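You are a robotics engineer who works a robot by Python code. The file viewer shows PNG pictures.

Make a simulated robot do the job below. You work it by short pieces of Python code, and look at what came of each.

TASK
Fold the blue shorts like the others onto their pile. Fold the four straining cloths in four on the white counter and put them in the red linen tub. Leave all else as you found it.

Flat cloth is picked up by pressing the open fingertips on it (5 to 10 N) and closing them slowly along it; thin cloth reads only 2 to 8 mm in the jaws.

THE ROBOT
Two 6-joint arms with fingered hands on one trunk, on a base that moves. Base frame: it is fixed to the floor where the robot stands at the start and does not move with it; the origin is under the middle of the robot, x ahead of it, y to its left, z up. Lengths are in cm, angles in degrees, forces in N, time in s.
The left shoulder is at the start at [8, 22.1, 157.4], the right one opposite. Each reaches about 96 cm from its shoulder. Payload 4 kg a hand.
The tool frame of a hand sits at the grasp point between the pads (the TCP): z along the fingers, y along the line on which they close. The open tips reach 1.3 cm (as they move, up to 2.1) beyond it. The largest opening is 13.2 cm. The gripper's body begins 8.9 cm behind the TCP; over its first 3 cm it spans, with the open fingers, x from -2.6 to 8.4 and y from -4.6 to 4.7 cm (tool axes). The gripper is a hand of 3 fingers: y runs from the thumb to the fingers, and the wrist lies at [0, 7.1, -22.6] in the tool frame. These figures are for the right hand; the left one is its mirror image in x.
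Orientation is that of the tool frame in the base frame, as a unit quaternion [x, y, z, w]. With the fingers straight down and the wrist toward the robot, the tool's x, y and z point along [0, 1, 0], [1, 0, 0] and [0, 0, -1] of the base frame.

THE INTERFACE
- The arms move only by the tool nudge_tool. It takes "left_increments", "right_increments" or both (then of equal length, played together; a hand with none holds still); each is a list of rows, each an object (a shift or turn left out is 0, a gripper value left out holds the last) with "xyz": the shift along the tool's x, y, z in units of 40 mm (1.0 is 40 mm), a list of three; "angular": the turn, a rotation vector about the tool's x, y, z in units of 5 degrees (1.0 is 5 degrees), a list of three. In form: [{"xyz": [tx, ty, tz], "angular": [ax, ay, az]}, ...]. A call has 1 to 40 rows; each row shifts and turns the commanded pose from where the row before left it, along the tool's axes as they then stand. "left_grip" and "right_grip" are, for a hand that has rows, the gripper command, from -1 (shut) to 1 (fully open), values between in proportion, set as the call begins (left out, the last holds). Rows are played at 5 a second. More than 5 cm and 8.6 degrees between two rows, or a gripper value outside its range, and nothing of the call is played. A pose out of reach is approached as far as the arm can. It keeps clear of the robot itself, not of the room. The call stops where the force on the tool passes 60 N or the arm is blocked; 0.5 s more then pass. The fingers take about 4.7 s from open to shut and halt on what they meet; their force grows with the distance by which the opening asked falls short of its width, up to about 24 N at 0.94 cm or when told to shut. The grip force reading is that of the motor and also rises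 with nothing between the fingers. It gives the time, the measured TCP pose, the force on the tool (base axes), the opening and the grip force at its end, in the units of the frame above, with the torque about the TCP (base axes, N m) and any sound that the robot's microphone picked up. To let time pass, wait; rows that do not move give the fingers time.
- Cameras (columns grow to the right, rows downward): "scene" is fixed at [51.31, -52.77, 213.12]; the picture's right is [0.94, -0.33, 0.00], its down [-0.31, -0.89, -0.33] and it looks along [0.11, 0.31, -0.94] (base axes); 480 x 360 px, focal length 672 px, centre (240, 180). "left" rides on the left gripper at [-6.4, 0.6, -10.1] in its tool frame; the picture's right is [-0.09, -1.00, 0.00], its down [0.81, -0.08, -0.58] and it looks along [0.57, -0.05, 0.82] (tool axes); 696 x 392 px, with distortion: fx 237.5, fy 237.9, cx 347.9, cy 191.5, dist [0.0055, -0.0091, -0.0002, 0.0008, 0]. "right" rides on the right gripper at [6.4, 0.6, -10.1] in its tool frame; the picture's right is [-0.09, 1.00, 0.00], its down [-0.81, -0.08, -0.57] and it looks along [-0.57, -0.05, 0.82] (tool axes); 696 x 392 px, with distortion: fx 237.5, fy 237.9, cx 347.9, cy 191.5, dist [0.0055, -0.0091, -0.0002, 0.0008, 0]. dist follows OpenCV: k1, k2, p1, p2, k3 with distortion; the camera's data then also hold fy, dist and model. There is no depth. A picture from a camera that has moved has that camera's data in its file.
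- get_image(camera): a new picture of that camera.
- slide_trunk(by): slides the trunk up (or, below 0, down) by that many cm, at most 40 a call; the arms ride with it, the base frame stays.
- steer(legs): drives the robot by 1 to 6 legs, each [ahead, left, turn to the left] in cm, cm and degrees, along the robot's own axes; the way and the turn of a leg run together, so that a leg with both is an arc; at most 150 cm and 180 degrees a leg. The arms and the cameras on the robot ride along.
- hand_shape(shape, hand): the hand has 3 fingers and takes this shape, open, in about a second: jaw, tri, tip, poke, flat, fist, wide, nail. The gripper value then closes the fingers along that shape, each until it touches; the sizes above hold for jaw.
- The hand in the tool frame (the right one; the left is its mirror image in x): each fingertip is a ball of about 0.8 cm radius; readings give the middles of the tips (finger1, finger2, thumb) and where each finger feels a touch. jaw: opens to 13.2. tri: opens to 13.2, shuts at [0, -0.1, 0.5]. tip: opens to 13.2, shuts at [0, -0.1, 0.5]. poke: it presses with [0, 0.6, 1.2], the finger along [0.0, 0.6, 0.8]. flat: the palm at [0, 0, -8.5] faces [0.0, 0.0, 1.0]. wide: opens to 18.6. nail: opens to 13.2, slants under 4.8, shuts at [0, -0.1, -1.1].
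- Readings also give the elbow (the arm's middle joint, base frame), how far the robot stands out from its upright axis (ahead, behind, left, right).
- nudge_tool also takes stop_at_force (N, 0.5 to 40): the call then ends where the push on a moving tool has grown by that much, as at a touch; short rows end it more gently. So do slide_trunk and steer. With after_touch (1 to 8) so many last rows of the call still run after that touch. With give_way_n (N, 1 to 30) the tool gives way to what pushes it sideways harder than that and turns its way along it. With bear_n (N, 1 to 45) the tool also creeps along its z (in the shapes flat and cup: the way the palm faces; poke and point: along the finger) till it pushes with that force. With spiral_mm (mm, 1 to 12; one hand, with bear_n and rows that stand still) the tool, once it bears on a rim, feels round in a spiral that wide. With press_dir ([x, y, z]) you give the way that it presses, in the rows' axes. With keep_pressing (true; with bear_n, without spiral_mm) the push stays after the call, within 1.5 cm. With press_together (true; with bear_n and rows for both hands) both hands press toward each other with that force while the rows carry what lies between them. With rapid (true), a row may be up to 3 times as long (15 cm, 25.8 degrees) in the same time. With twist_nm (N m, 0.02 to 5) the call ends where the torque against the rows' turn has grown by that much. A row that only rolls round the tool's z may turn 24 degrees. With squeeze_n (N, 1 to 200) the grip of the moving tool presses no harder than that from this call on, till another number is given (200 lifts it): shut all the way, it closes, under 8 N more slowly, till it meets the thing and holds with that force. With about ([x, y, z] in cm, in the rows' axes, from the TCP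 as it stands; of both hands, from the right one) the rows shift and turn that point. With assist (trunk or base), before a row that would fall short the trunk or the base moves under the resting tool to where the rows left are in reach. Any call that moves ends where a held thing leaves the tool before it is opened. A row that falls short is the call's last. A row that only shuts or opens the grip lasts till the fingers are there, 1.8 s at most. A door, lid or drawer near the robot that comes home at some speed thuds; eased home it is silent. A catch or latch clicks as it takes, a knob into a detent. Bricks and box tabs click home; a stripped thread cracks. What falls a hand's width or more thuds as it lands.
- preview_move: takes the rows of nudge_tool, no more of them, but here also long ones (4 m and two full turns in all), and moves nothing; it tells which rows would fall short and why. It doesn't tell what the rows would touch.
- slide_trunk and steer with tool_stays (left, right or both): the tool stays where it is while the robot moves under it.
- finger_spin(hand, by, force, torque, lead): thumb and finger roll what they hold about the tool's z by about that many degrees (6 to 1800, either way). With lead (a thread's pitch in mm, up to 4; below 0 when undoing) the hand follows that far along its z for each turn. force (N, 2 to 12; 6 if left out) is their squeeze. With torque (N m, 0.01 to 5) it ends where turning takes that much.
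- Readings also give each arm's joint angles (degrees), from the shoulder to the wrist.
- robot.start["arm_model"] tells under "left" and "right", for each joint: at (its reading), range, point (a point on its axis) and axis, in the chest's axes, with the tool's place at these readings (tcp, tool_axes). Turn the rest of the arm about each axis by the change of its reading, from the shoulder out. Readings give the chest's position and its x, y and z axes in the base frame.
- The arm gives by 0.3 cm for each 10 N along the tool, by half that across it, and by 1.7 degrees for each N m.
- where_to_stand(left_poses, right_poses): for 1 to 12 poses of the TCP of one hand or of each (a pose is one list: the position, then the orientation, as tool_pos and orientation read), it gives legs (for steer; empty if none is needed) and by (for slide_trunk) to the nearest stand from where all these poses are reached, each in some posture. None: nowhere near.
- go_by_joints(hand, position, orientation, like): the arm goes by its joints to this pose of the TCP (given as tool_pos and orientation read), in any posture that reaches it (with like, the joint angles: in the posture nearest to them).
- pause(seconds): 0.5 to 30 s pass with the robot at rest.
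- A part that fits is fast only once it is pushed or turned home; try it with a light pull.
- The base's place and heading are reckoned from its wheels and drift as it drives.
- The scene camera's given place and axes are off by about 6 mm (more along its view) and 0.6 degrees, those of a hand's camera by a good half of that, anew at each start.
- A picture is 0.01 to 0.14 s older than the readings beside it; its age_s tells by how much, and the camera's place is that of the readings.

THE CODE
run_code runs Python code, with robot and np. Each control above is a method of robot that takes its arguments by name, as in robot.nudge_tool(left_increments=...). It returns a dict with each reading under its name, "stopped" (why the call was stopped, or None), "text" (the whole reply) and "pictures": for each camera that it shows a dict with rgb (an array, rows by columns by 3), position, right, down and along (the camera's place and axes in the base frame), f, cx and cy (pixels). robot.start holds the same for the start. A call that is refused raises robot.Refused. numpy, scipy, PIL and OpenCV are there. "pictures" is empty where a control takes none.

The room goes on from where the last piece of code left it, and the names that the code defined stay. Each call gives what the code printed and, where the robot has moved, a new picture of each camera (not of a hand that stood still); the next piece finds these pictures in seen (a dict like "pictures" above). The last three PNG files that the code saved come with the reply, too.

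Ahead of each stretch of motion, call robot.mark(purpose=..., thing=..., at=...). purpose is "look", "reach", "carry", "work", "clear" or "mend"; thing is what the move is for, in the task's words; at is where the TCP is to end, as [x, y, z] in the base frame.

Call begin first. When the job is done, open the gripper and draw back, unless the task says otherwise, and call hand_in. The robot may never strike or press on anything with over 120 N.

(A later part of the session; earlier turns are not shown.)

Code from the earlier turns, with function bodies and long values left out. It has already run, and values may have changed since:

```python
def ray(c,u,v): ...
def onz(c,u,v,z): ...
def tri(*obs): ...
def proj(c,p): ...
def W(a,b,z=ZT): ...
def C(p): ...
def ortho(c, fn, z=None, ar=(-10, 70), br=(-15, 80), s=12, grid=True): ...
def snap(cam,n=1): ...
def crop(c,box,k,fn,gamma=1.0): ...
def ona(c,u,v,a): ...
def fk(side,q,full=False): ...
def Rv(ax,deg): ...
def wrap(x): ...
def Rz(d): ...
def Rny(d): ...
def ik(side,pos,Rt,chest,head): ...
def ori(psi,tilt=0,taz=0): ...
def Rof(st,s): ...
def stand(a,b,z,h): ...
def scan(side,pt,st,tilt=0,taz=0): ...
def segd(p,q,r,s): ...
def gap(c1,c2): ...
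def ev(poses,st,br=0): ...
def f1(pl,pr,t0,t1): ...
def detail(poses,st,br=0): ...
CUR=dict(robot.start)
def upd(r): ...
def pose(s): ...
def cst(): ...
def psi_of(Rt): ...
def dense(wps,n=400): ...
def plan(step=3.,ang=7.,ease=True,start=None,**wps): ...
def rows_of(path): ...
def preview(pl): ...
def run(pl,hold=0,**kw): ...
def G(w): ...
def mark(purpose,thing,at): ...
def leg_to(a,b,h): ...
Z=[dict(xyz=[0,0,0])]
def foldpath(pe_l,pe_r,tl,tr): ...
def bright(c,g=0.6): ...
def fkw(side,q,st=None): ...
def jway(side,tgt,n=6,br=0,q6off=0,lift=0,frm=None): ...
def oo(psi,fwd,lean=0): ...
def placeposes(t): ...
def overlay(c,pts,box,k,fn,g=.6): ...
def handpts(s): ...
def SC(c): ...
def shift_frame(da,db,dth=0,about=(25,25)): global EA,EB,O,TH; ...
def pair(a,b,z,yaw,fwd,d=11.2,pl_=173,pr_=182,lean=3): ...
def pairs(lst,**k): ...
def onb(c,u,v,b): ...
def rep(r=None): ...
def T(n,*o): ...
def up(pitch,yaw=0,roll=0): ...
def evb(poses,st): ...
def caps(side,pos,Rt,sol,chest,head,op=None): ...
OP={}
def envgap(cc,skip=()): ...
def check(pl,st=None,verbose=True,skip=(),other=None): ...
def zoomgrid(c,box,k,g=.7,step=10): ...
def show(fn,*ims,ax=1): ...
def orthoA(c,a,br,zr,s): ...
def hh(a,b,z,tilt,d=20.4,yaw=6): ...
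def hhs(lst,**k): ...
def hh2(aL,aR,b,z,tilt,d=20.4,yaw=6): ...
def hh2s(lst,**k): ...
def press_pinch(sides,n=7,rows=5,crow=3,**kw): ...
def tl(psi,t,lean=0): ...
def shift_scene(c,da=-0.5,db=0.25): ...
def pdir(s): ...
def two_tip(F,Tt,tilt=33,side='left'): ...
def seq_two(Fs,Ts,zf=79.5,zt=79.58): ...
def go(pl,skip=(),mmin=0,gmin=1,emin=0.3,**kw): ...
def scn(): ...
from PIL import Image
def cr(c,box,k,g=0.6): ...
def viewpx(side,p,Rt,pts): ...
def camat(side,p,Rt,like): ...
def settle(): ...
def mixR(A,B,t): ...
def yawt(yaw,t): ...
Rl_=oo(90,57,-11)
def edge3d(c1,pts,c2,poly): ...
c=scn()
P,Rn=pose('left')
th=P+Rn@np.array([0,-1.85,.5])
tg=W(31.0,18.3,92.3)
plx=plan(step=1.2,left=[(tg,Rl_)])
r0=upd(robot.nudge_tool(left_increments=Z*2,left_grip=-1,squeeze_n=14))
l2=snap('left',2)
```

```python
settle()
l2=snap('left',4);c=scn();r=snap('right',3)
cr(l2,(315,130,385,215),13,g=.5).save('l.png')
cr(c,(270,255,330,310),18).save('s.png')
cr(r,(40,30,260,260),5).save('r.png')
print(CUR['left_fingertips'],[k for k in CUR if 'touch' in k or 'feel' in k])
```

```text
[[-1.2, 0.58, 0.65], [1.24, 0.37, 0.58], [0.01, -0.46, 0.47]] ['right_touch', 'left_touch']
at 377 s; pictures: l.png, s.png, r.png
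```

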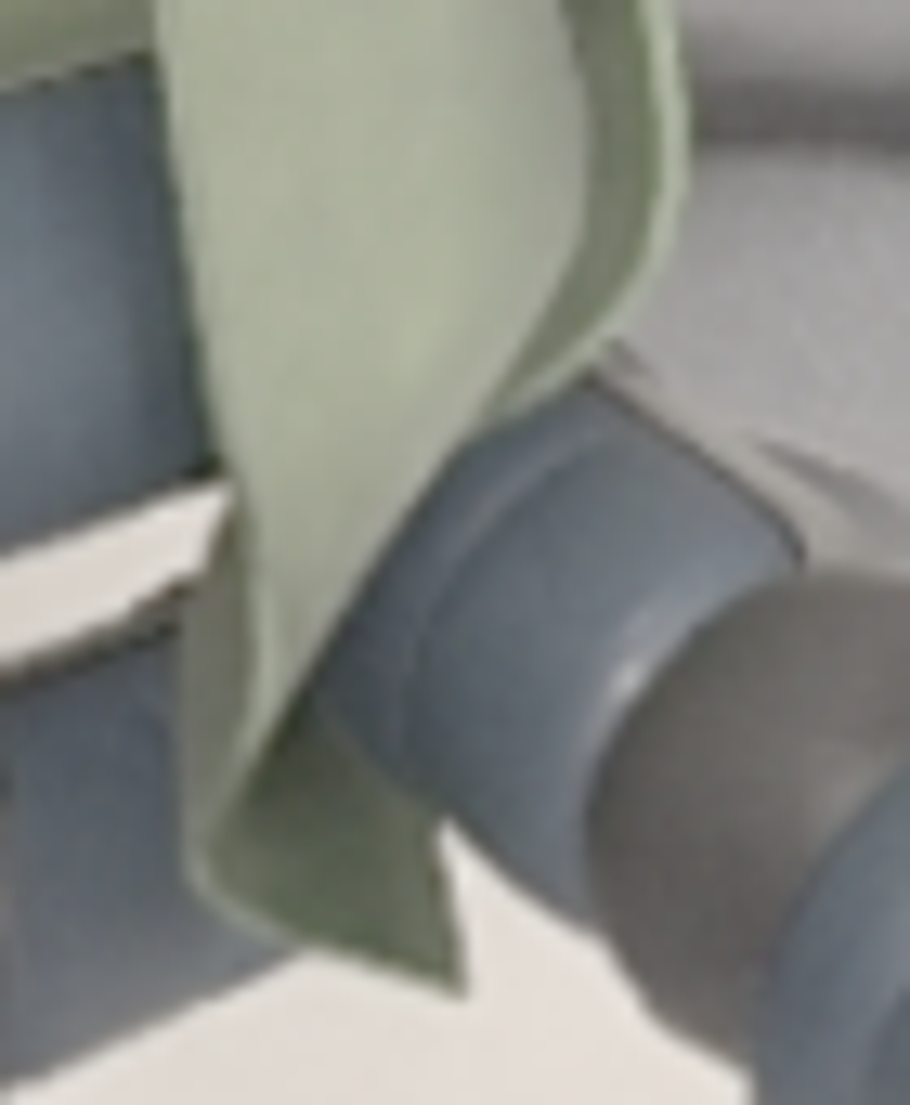

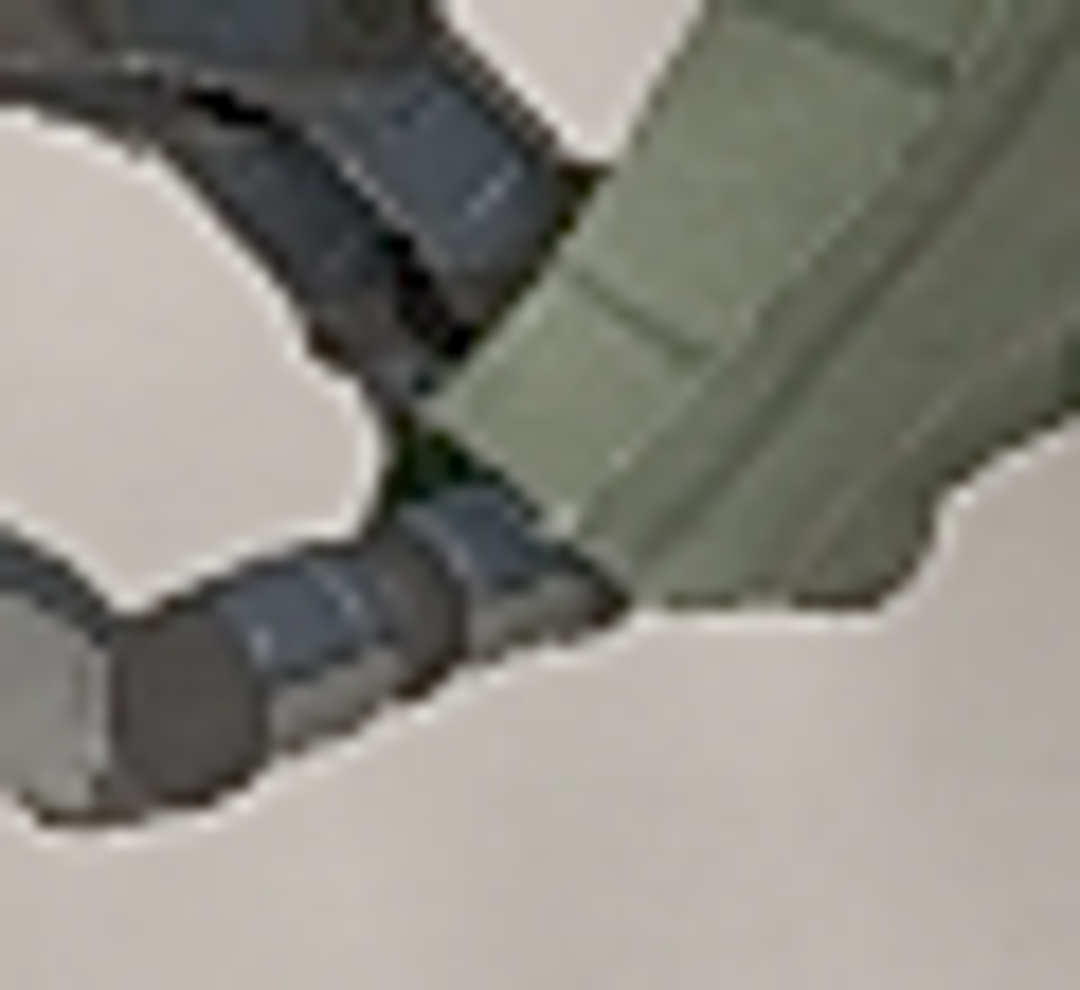

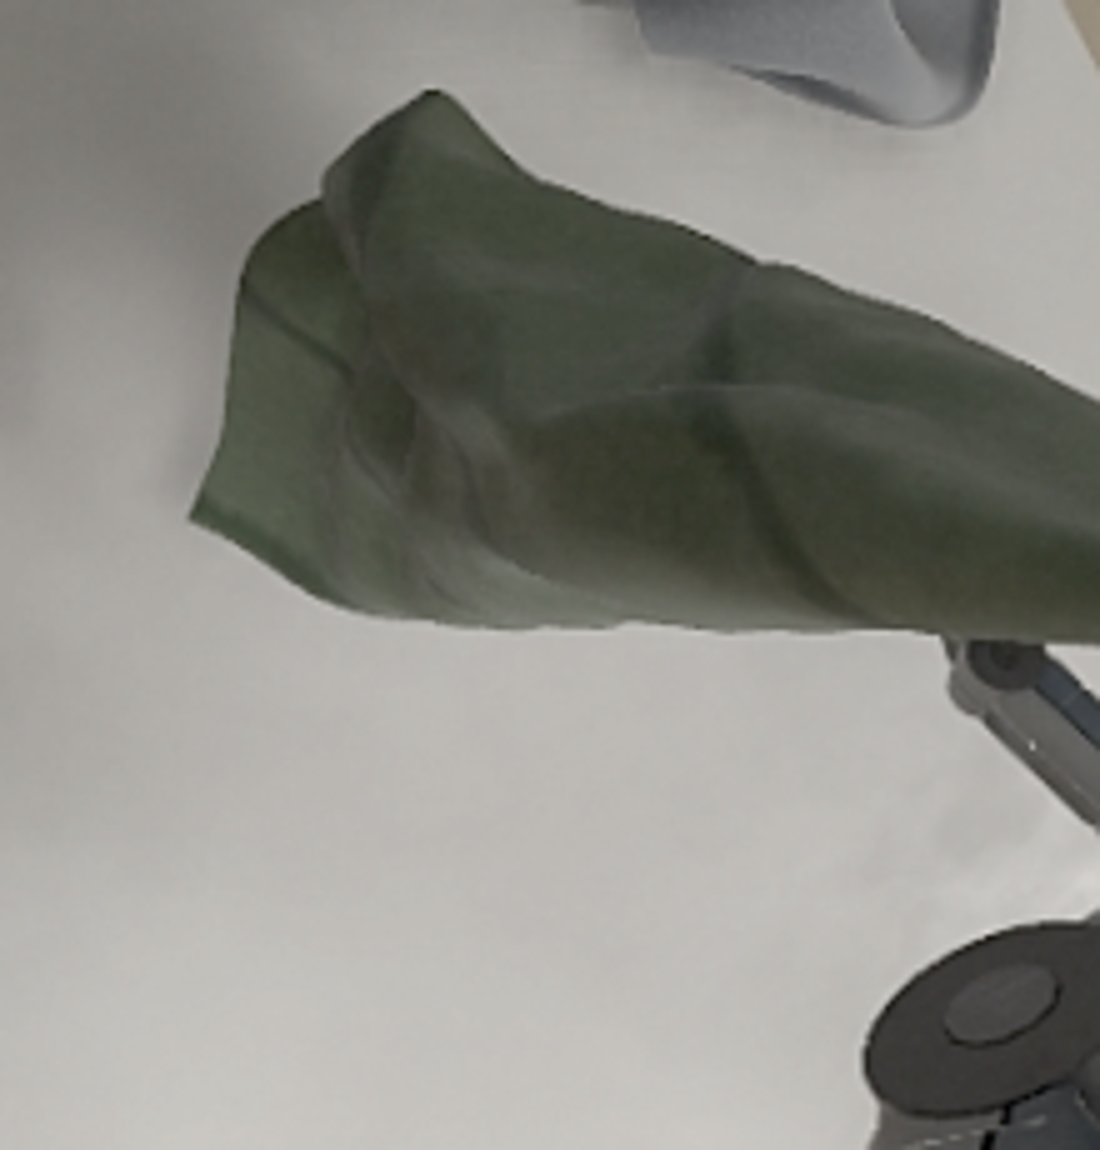

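```python
r0=upd(robot.nudge_tool(left_increments=Z*2,left_grip=G(1.8)))
plx=plan(step=0.6,left=[(W(30.5,18.3,91.6),Rl_)])
go(plx,hold=1)
settle()
l2=snap('left',3);c=scn()
cr(l2,(290,110,400,225),9,g=.5).save('l.png')
cr(c,(270,255,330,310),18).save('s.png')
```

```text
rows 3 margin {'left': (36.9, 3, 'j1')} jump {'left': 1} gap (10.9, 0) unreach [] 
   env {'left': (7.9, 'grey2', 9, 3)} qend {'left': [-38, 15, 0, 61, 68, -19, 44]}
l C [30.51 18.32 91.55] psi 81 z [ 0.82 -0.19 -0.54] F [-1.5  1.5 -0.9] w 1.76 gf 0.0 q [-37.4, 14.0, 0.0, 63.2, 64.7, -18.8, 46.7]
r C [ 35.26  24.97 114.07] psi -108 z [-0.26 -0.79 -0.56] F [-1.3 -2.5  1.4] w 0.0 gf 14.0 q [-22.7, 56.8, 0.0, 40.3, -12.7, -106.9, 128.1]
t 379.8 chest [-30.74  35.07 149.77] head 0.1
at 380 s; pictures: scene, left, l.png, s.png
```

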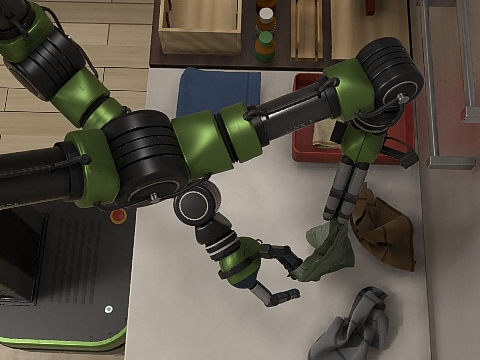

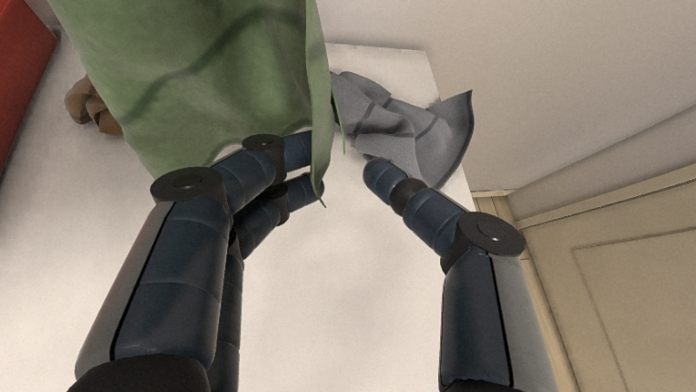

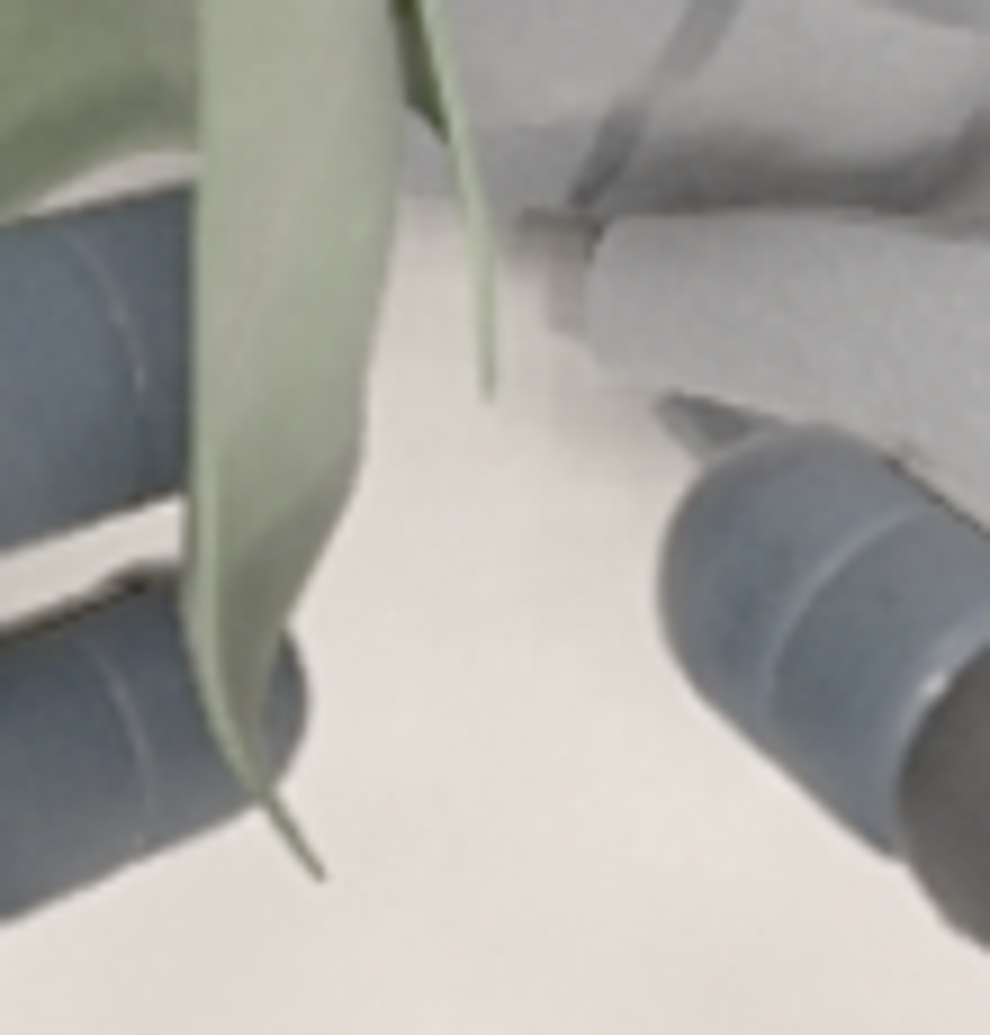

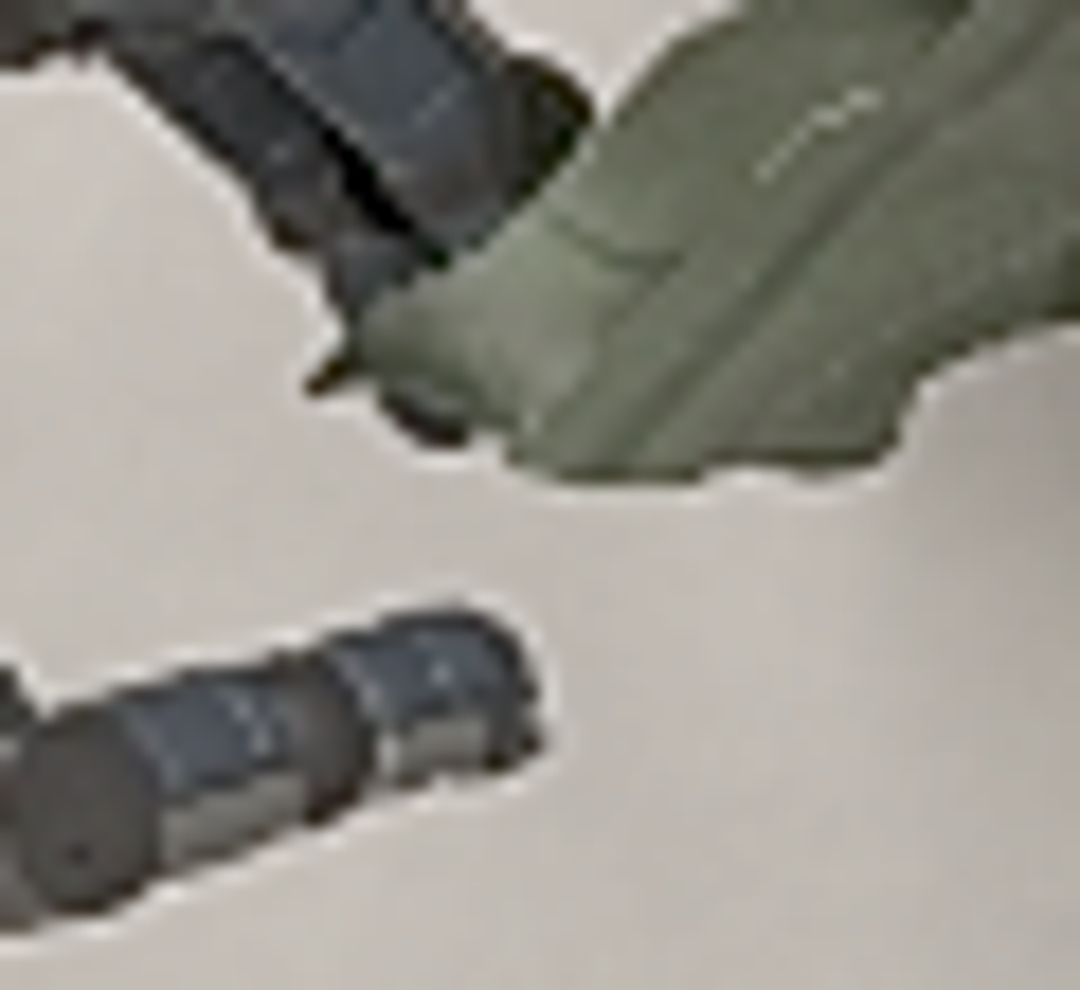

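```python
Ot=T('O',(l2,290+324/9-.5,110+880/9-.5),(c,270+305/18-.5+1,255+392/18-.5))
Ct=T('C',(l2,290+490/9-.5,110+402/9-.5),(c,270+505/18-.5+1,255+460/18-.5))
P,Rn=pose('left')
for n_,v in {'pinch up':(-.6,0,.55),'pinch low':(.6,0,.55),'thumb':(0,-.5,.47)}.items(): print(n_,C(P+Rn@np.array(v)))
for uv in [(270,640),(360,490),(400,220)]:
    for b_ in (19,19.5): print(uv,C(onb(l2,290+uv[0]/9-.5,110+uv[1]/9-.5,b_)))
```

```text
O [29.07 19.54 91.74] [0.13, 0.13]
C [30.98 18.66 93.24] [0.19, 0.19]
pinch up [31.29 18.21 91.76]
pinch low [30.63 18.21 90.75]
thumb [30.81 17.74 91.35]
(270, 640) [34.22 19.   83.47]
(270, 640) [31.94 19.5  88.59]
(360, 490) [32.31 19.   90.09]
(360, 490) [30.55 19.5  93.41]
(400, 220) [32.72 19.   92.46]
(400, 220) [30.85 19.5  95.13]
at 380 s; pictures: none, as the robot has not moved
```

```python
plx=plan(step=0.5,left=[(W(30.0,18.8,91.8),Rl_)])
go(plx,hold=1,left_grip=-1,squeeze_n=14)
r0=upd(robot.nudge_tool(left_increments=Z*1,left_grip=-1));rep(r0);print(CUR['left_fingertips'],CUR['left_touch'])
l2=snap('left',3)
cr(l2,(290,110,400,225),9,g=.5).save('l.png')
```

```text
rows 3 margin {'left': (35.5, 3, 'j1')} jump {'left': 1} gap (11.7, 0) unreach [] 
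   env {'left': (8.0, 'grey2', 9, 1)} qend {'left': [-37, 13, 0, 64, 65, -19, 46]}
l C [29.95 18.83 91.82] psi 81 z [ 0.82 -0.19 -0.53] F [-0.9  1.8 -0.6] w 0.0 gf 13.4 q [-37.2, 12.4, 0.0, 65.7, 63.8, -19.3, 48.0]
r C [ 35.27  24.98 114.08] psi -108 z [-0.26 -0.79 -0.56] F [-1.  -2.7  1.5] w 0.0 gf 13.8 q [-22.7, 56.8, 0.0, 40.3, -12.7, -106.9, 128.1]
t 381.1 chest [-30.75  35.07 149.77] head 0.1
l C [29.95 18.83 91.81] psi 81 z [ 0.82 -0.19 -0.53] F [-0.8  1.7 -0.6] w 0.0 gf 13.5 q [-37.2, 12.4, 0.0, 65.7, 63.9, -19.3, 48.0]
r C [ 35.26  24.97 114.07] psi -108 z [-0.26 -0.79 -0.56] F [-1.3 -2.6  1.4] w 0.0 gf 14.4 q [-22.7, 56.8, 0.0, 40.3, -12.7, -106.9, 128.1]
t 381.6 chest [-30.74  35.08 149.77] head 0.1
[[-1.2, 0.7, 0.76], [1.15, 0.1, 0.45], [-0.06, -0.35, 0.51]] [None, None, [0.37, -5.47, -3.56]]
at 382 s; pictures: scene, left, l.png
```

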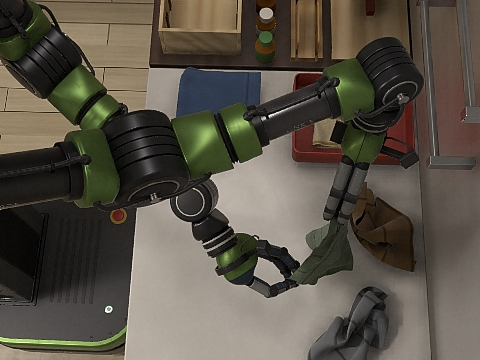

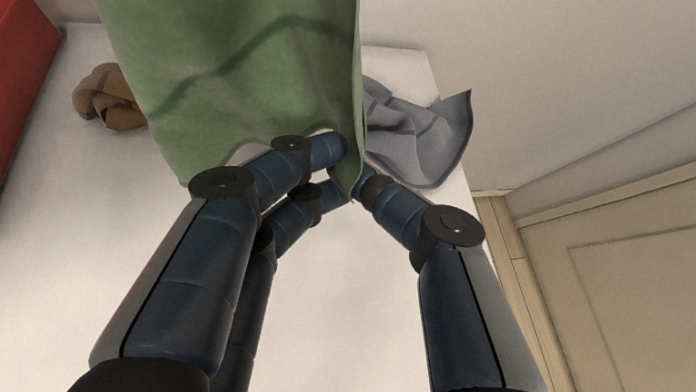

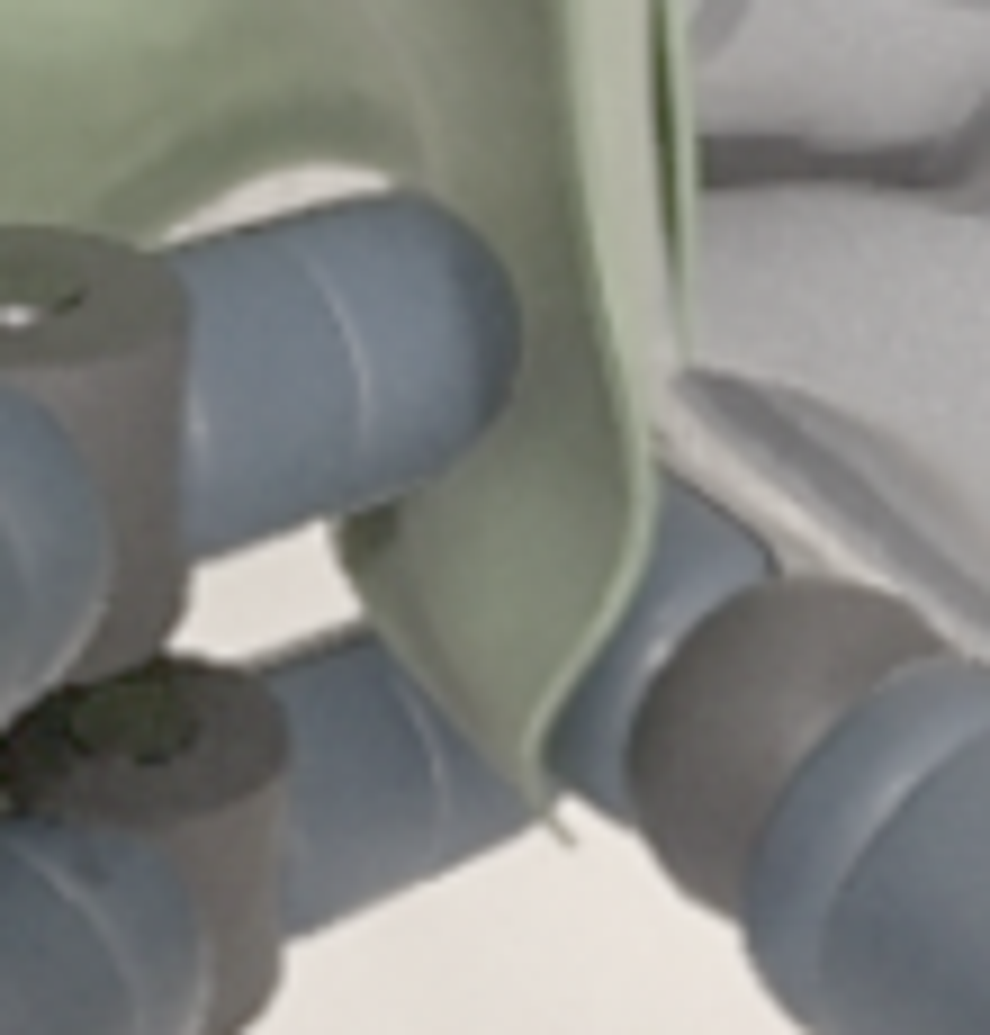

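```python
def pr(a,b,z,tl_,tr_,d=22.4,hr=62,aR=None):
    return (W(a,b+d/2,z),oo(0,tl_)),(W(a if aR is None else aR,b-d/2,z),ori(hr-180,tr_,hr))
L1,R1=pr(23,29.3,118,78,62)
Rr0=pose('right')[1];Rl0=pose('left')[1]
Rw=[(W(35,23.5,114.5),ori(-110,28,-100)),(W(33,21,115.5),oo(-113,14,5)),(W(28,19,117),ori(-116,38,50)),R1]
Lw=[(W(28.5,24.5,93.8),mixR(Rl0,L1[1],.15)),(W(26.5,32,99.5),mixR(Rl0,L1[1],.42)),(W(24.5,38,108.5),mixR(Rl0,L1[1],.75)),L1]
plx=plan(left=Lw,right=Rw)
check(plx)
print([round(float(np.linalg.norm(a[0]-b[0])),1) for a,b in zip(plx['left'],plx['right'])])
stt=(cst()[0]+np.array([0,0,-14]),cst()[1])
seq=[pr(23,29.3,104,78,62),pr(22,29.3,101.3,78,62),pr(26,29.3,97.2,74,62),pr(31.5,29.3,91.8,68,60),pr(36,29.3,87,62,58),pr(33,29.3,86.2,58,55),pr(29,29.3,83.8,52,50),pr(24.5,29.3,80.9,48,45)]
ply=plan(start={'left':seq[0][0],'right':seq[0][1]},left=[s[0] for s in seq[1:]],right=[s[1] for s in seq[1:]])
check(ply,st=stt)
```

```text
rows 20 margin {'left': (16.1, 20, 'j3'), 'right': (6.5, 3, 'j5')} jump {'left': 7, 'right': 9} gap (11.3, 4) unreach [] 
   env {'left': (8.9, 'grey2', 9, 1), 'right': (7.3, 'rail2', 3, 1)} qend {'left': [-33, -4, 0, 131, -20, -94, 26], 'right': [24, 3, 0, 110, 100, -82, 111]}
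[23.7, 23.4, 23.0, 22.5, 22.1, 21.7, 21.4, 21.1, 20.8, 20.7, 20.5, 20.4, 20.4, 20.5, 20.7, 21.0, 21.3, 21.6, 21.9, 22.2, 22.4]
rows 14 margin {'left': (14.4, 2, 'j1'), 'right': (22.4, 2, 'j1')} jump {'left': 6, 'right': 9} gap (14.1, 14) unreach [] 
   env {'left': (0.8, 'table', 9, 14), 'right': (0.2, 'grey2', 4, 9)} qend {'left': [-25, 2, 0, 99, -3, -94, 25], 'right': [20, 4, 0, 81, 86, -81, 85]}
at 382 s; pictures: none, as the robot has not moved
```

```python
mark('mend','green straining cloth',W(23,29.3,104))
go(plx,mmin=3)
r0=upd(robot.slide_trunk(by=-13));rep(r0)
settle()
r=snap('right',2); l=snap('left',2); c=scn()
Image.fromarray(c['rgb']).resize((960,720),Image.LANCZOS).save('s.png')
Image.fromarray(l['rgb']).save('l.png');Image.fromarray(r['rgb']).save('r.png')
```

```text
rows 20 margin {'left': (16.1, 20, 'j3'), 'right': (6.5, 3, 'j5')} jump {'left': 7, 'right': 9} gap (11.3, 4) unreach [] 
   env {'left': (8.9, 'grey2', 9, 1), 'right': (7.3, 'rail2', 3, 1)} qend {'left': [-33, -4, 0, 131, -20, -94, 26], 'right': [24, 3, 0, 110, 100, -82, 111]}
l C [ 22.87  40.45 118.08] psi -0 z [ 0.98 -0.   -0.21] F [-2.6  2.9 -1.7] w 0.0 gf 15.1 q [-33.2, -4.7, 0.0, 132.0, -19.8, -93.9, 25.9]
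r C [ 22.98  18.19 117.98] psi -117 z [ 0.42  0.78 -0.47] F [ 0.8  0.1 -2.7] w 0.0 gf 14.3 q [23.3, 2.4, 0.0, 110.6, 99.7, -81.3, 111.4]
t 388.2 chest [-30.97  34.99 149.77] head 0.1
l C [ 22.9   40.51 105.11] psi -0 z [ 0.98 -0.   -0.21] F [-2.9  2.6 -1. ] w 0.0 gf 13.8 q [-33.0, -4.9, 0.0, 131.7, -19.7, -93.5, 26.0]
r C [ 22.89  18.17 105.01] psi -117 z [ 0.42  0.78 -0.47] F [ 0.8  0.2 -2.1] w 0.0 gf 13.6 q [23.4, 2.2, 0.0, 110.4, 99.8, -81.4, 111.0]
t 390.6 chest [-31.    35.   137.02] head 0.1
at 393 s; pictures: scene, right, left, s.png, l.png, r.png
```

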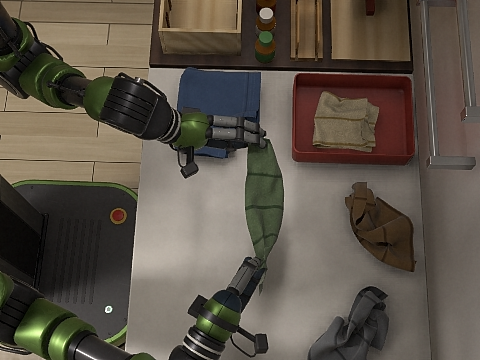

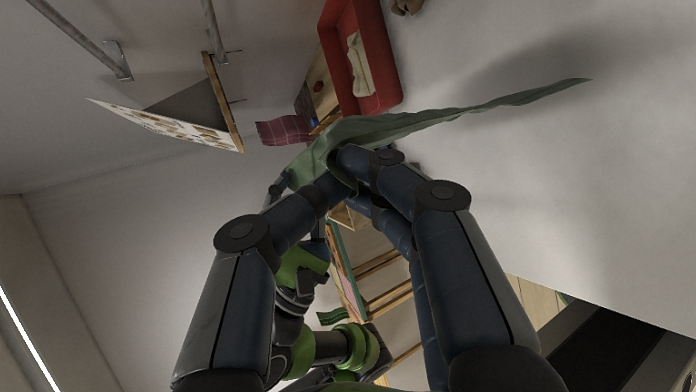

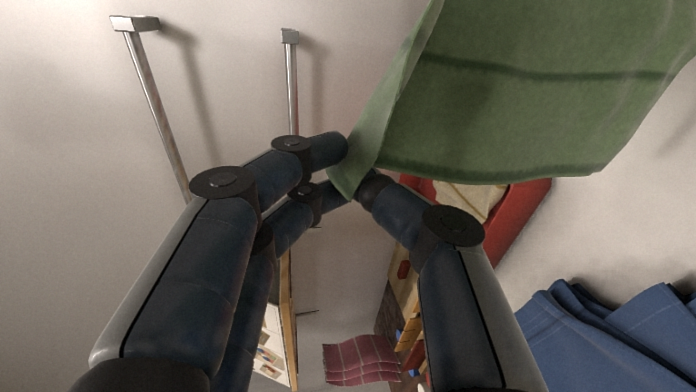

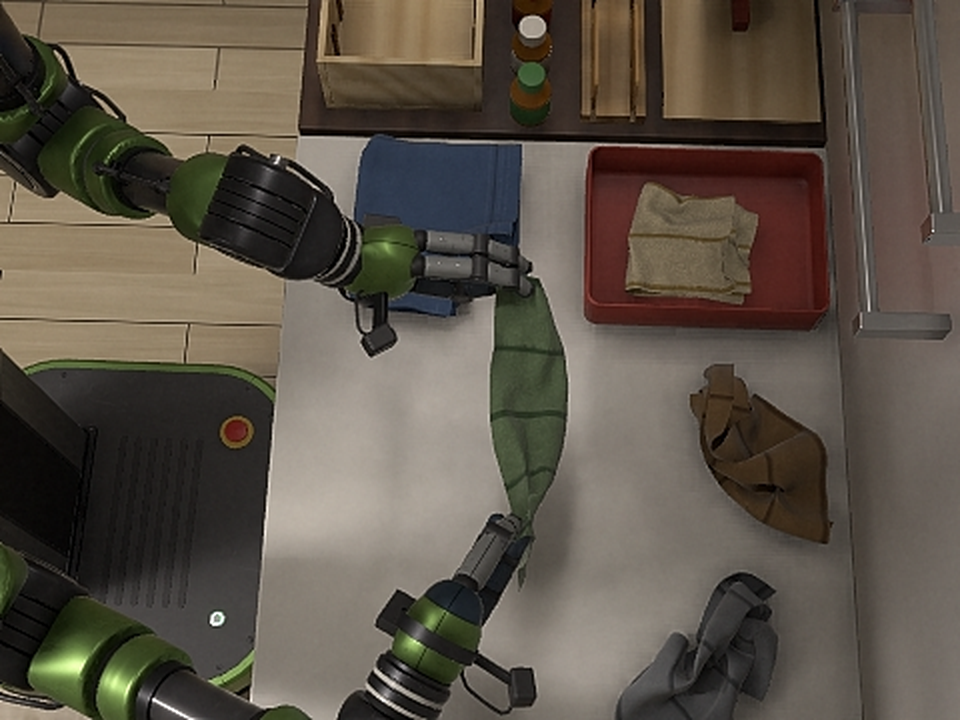

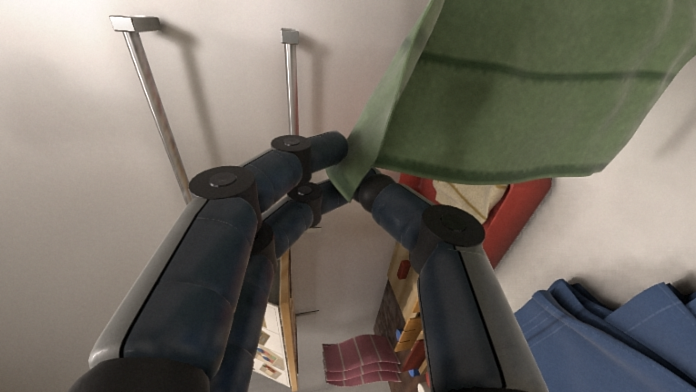

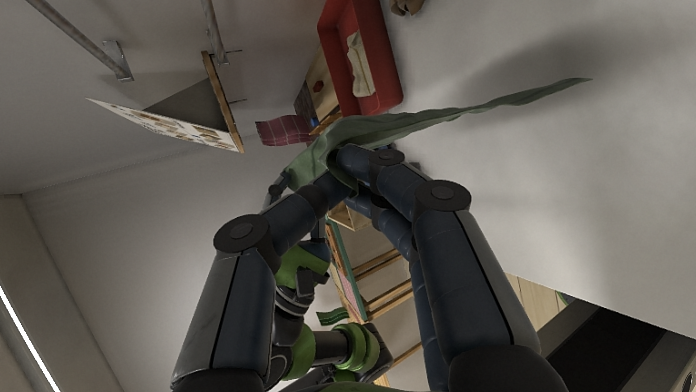

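```python
seq=[pr(23.3,29.3,102,78,62,aR=22.8),pr(27,29.3,97.6,74,62,aR=26.3),pr(32,29.3,92.2,68,60,aR=31.5),pr(36.3,29.3,87.6,62,58,aR=36)]
ply=plan(step=2.2,left=[s[0] for s in seq],right=[s[1] for s in seq])
mark('work','green straining cloth',W(36.3,29.3,87.6))
go(ply,skip=('grey2',))
r=snap('right',2); l=snap('left',2); c=scn()
ortho(c,'o.png',z=78.4,ar=(12,48),br=(8,52),s=22)
Image.fromarray(l['rgb']).resize((1392,784),Image.LANCZOS).save('l.png')
Image.fromarray(r['rgb']).resize((1392,784),Image.LANCZOS).save('r.png')
```

```text
rows 12 margin {'left': (16.0, 2, 'j1'), 'right': (23.6, 2, 'j1')} jump {'left': 5, 'right': 6} gap (14.9, 3) unreach [] 
   env {'left': (5.4, 'brown', 9, 12), 'right': (1.6, 'grey', 5, 12)} qend {'left': [-21, 13, 0, 88, -8, -81, 21], 'right': [17, 23, 0, 55, 100, -81, 77]}
l C [36.32 40.5  87.62] psi 0 z [ 0.88  0.   -0.47] F [-2.4  2.3 -0.6] w 0.0 gf 13.8 q [-21.2, 11.9, 0.0, 90.2, -8.1, -81.2, 21.4]
r C [35.96 18.05 87.57] psi -118 z [ 0.4   0.75 -0.53] F [ 0.8  0.3 -1.8] w 0.0 gf 13.8 q [17.2, 22.0, 0.0, 57.5, 99.9, -81.0, 77.9]
t 396.5 chest [-30.85  34.97 137.01] head 0.1
at 398 s; pictures: scene, right, left, o.png, l.png, r.png
```

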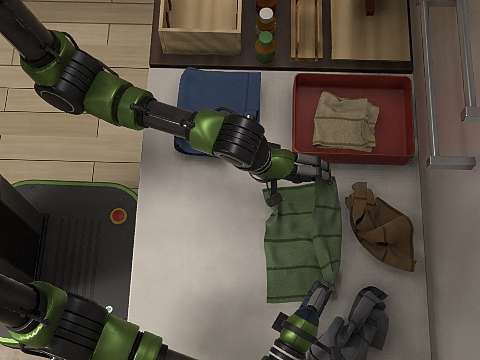

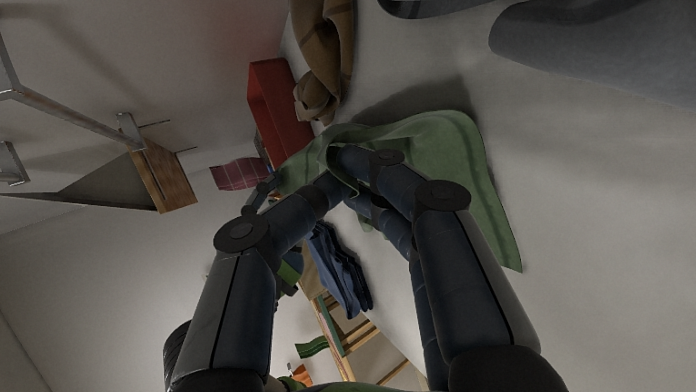

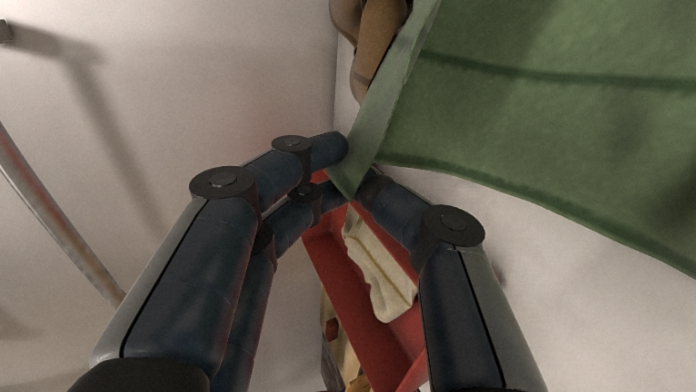

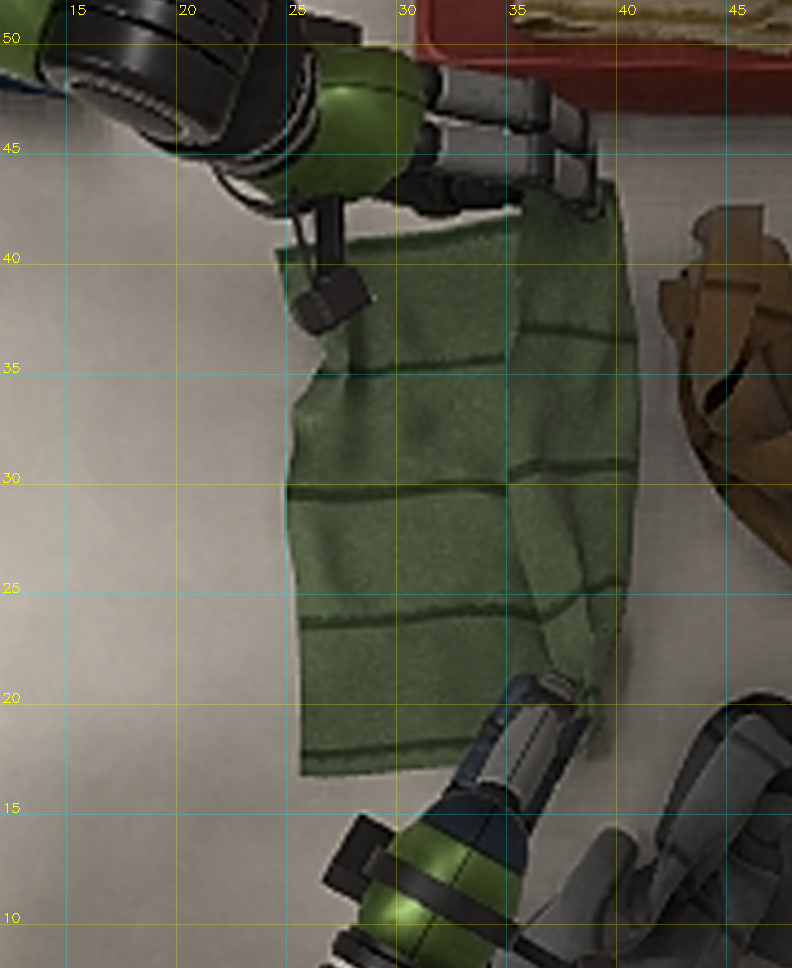

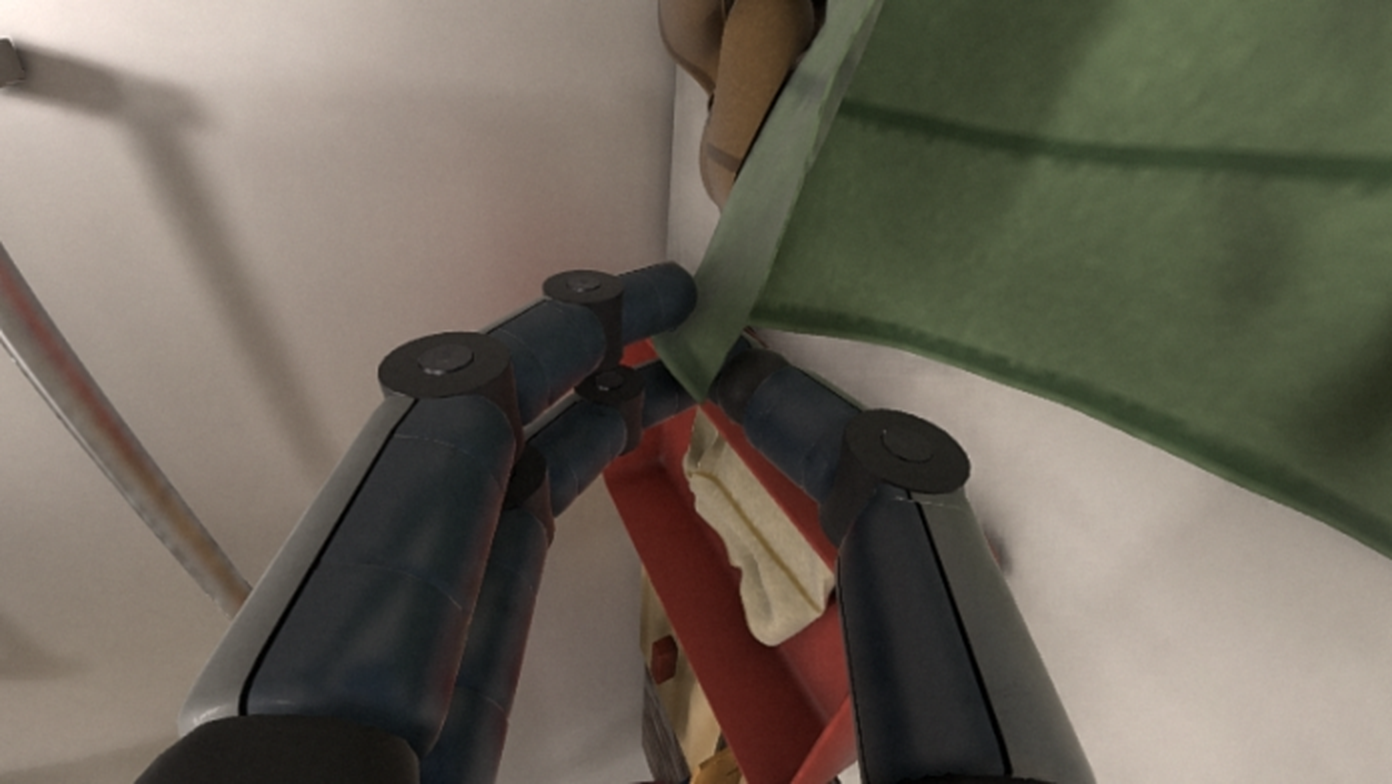

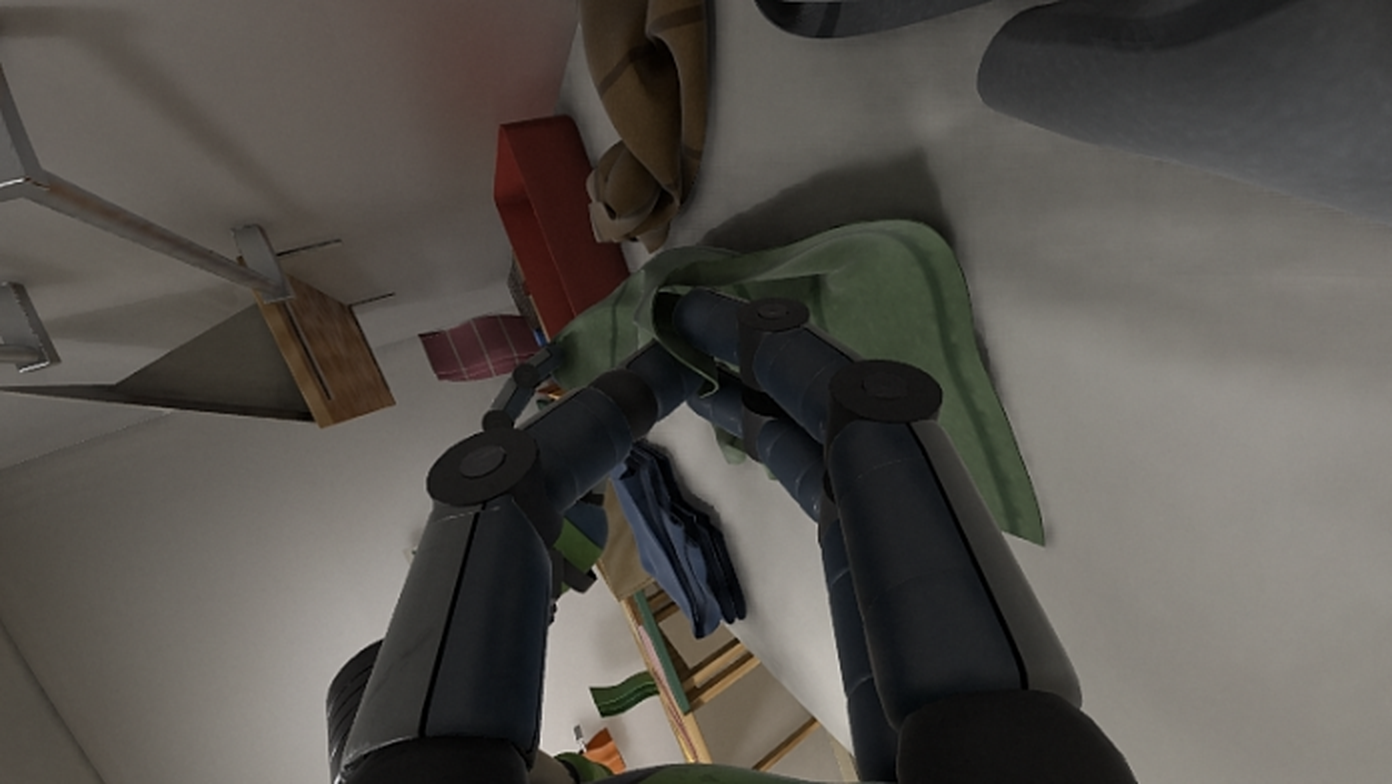

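```python
print(C(onz(r,522,272.5,78.3)))
def pr2(aL,aR,z,tl_,tr_,bL=40.2,bR=17.7,hr=62,zR=None):
    return (W(aL,bL,z),oo(0,tl_)),(W(aR,bR,z if zR is None else zR),ori(hr-180,tr_,hr))
seq=[pr2(33.5,34,86.9,58,56),pr2(29.5,30.4,84.3,52,51),pr2(25.7,26.8,81.0,48,46)]
ply=plan(step=2.0,left=[s[0] for s in seq],right=[s[1] for s in seq])
mark('work','green straining cloth',W(26,29,81))
go(ply,skip=('grey2',))
r=snap('right',2); l=snap('left',2); c=scn()
ortho(c,'o.png',z=78.8,ar=(12,48),br=(8,52),s=22)
cr(l,(250,0,696,300),3).save('l.png')
cr(r,(200,0,600,300),3).save('r.png')
```

```text
[25.98 16.76 78.3 ]
rows 8 margin {'left': (23.5, 7, 'j5'), 'right': (30.5, 8, 'j1')} jump {'left': 3, 'right': 3} gap (14.7, 8) unreach [] 
   env {'left': (0.9, 'table', 9, 8), 'right': (0.9, 'table', 7, 8)} qend {'left': [-25, 4, 0, 95, -3, -91, 24], 'right': [19, 8, 0, 73, 88, -81, 81]}
l C [25.76 40.27 80.96] psi -0 z [ 0.74 -0.   -0.67] F [-1.6  1.8 -0.6] w 0.0 gf 13.9 q [-24.4, 3.4, 0.0, 95.6, -3.3, -91.8, 24.0]
r C [26.84 17.7  81.02] psi -118 z [ 0.33  0.64 -0.7 ] F [ 0.7 -0.1 -1.5] w 0.0 gf 13.7 q [19.0, 8.3, 0.0, 73.4, 87.2, -80.9, 82.4]
t 400.6 chest [-30.93  34.99 137.01] head 0.1
at 401 s; pictures: scene, right, left, o.png, l.png, r.png
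```

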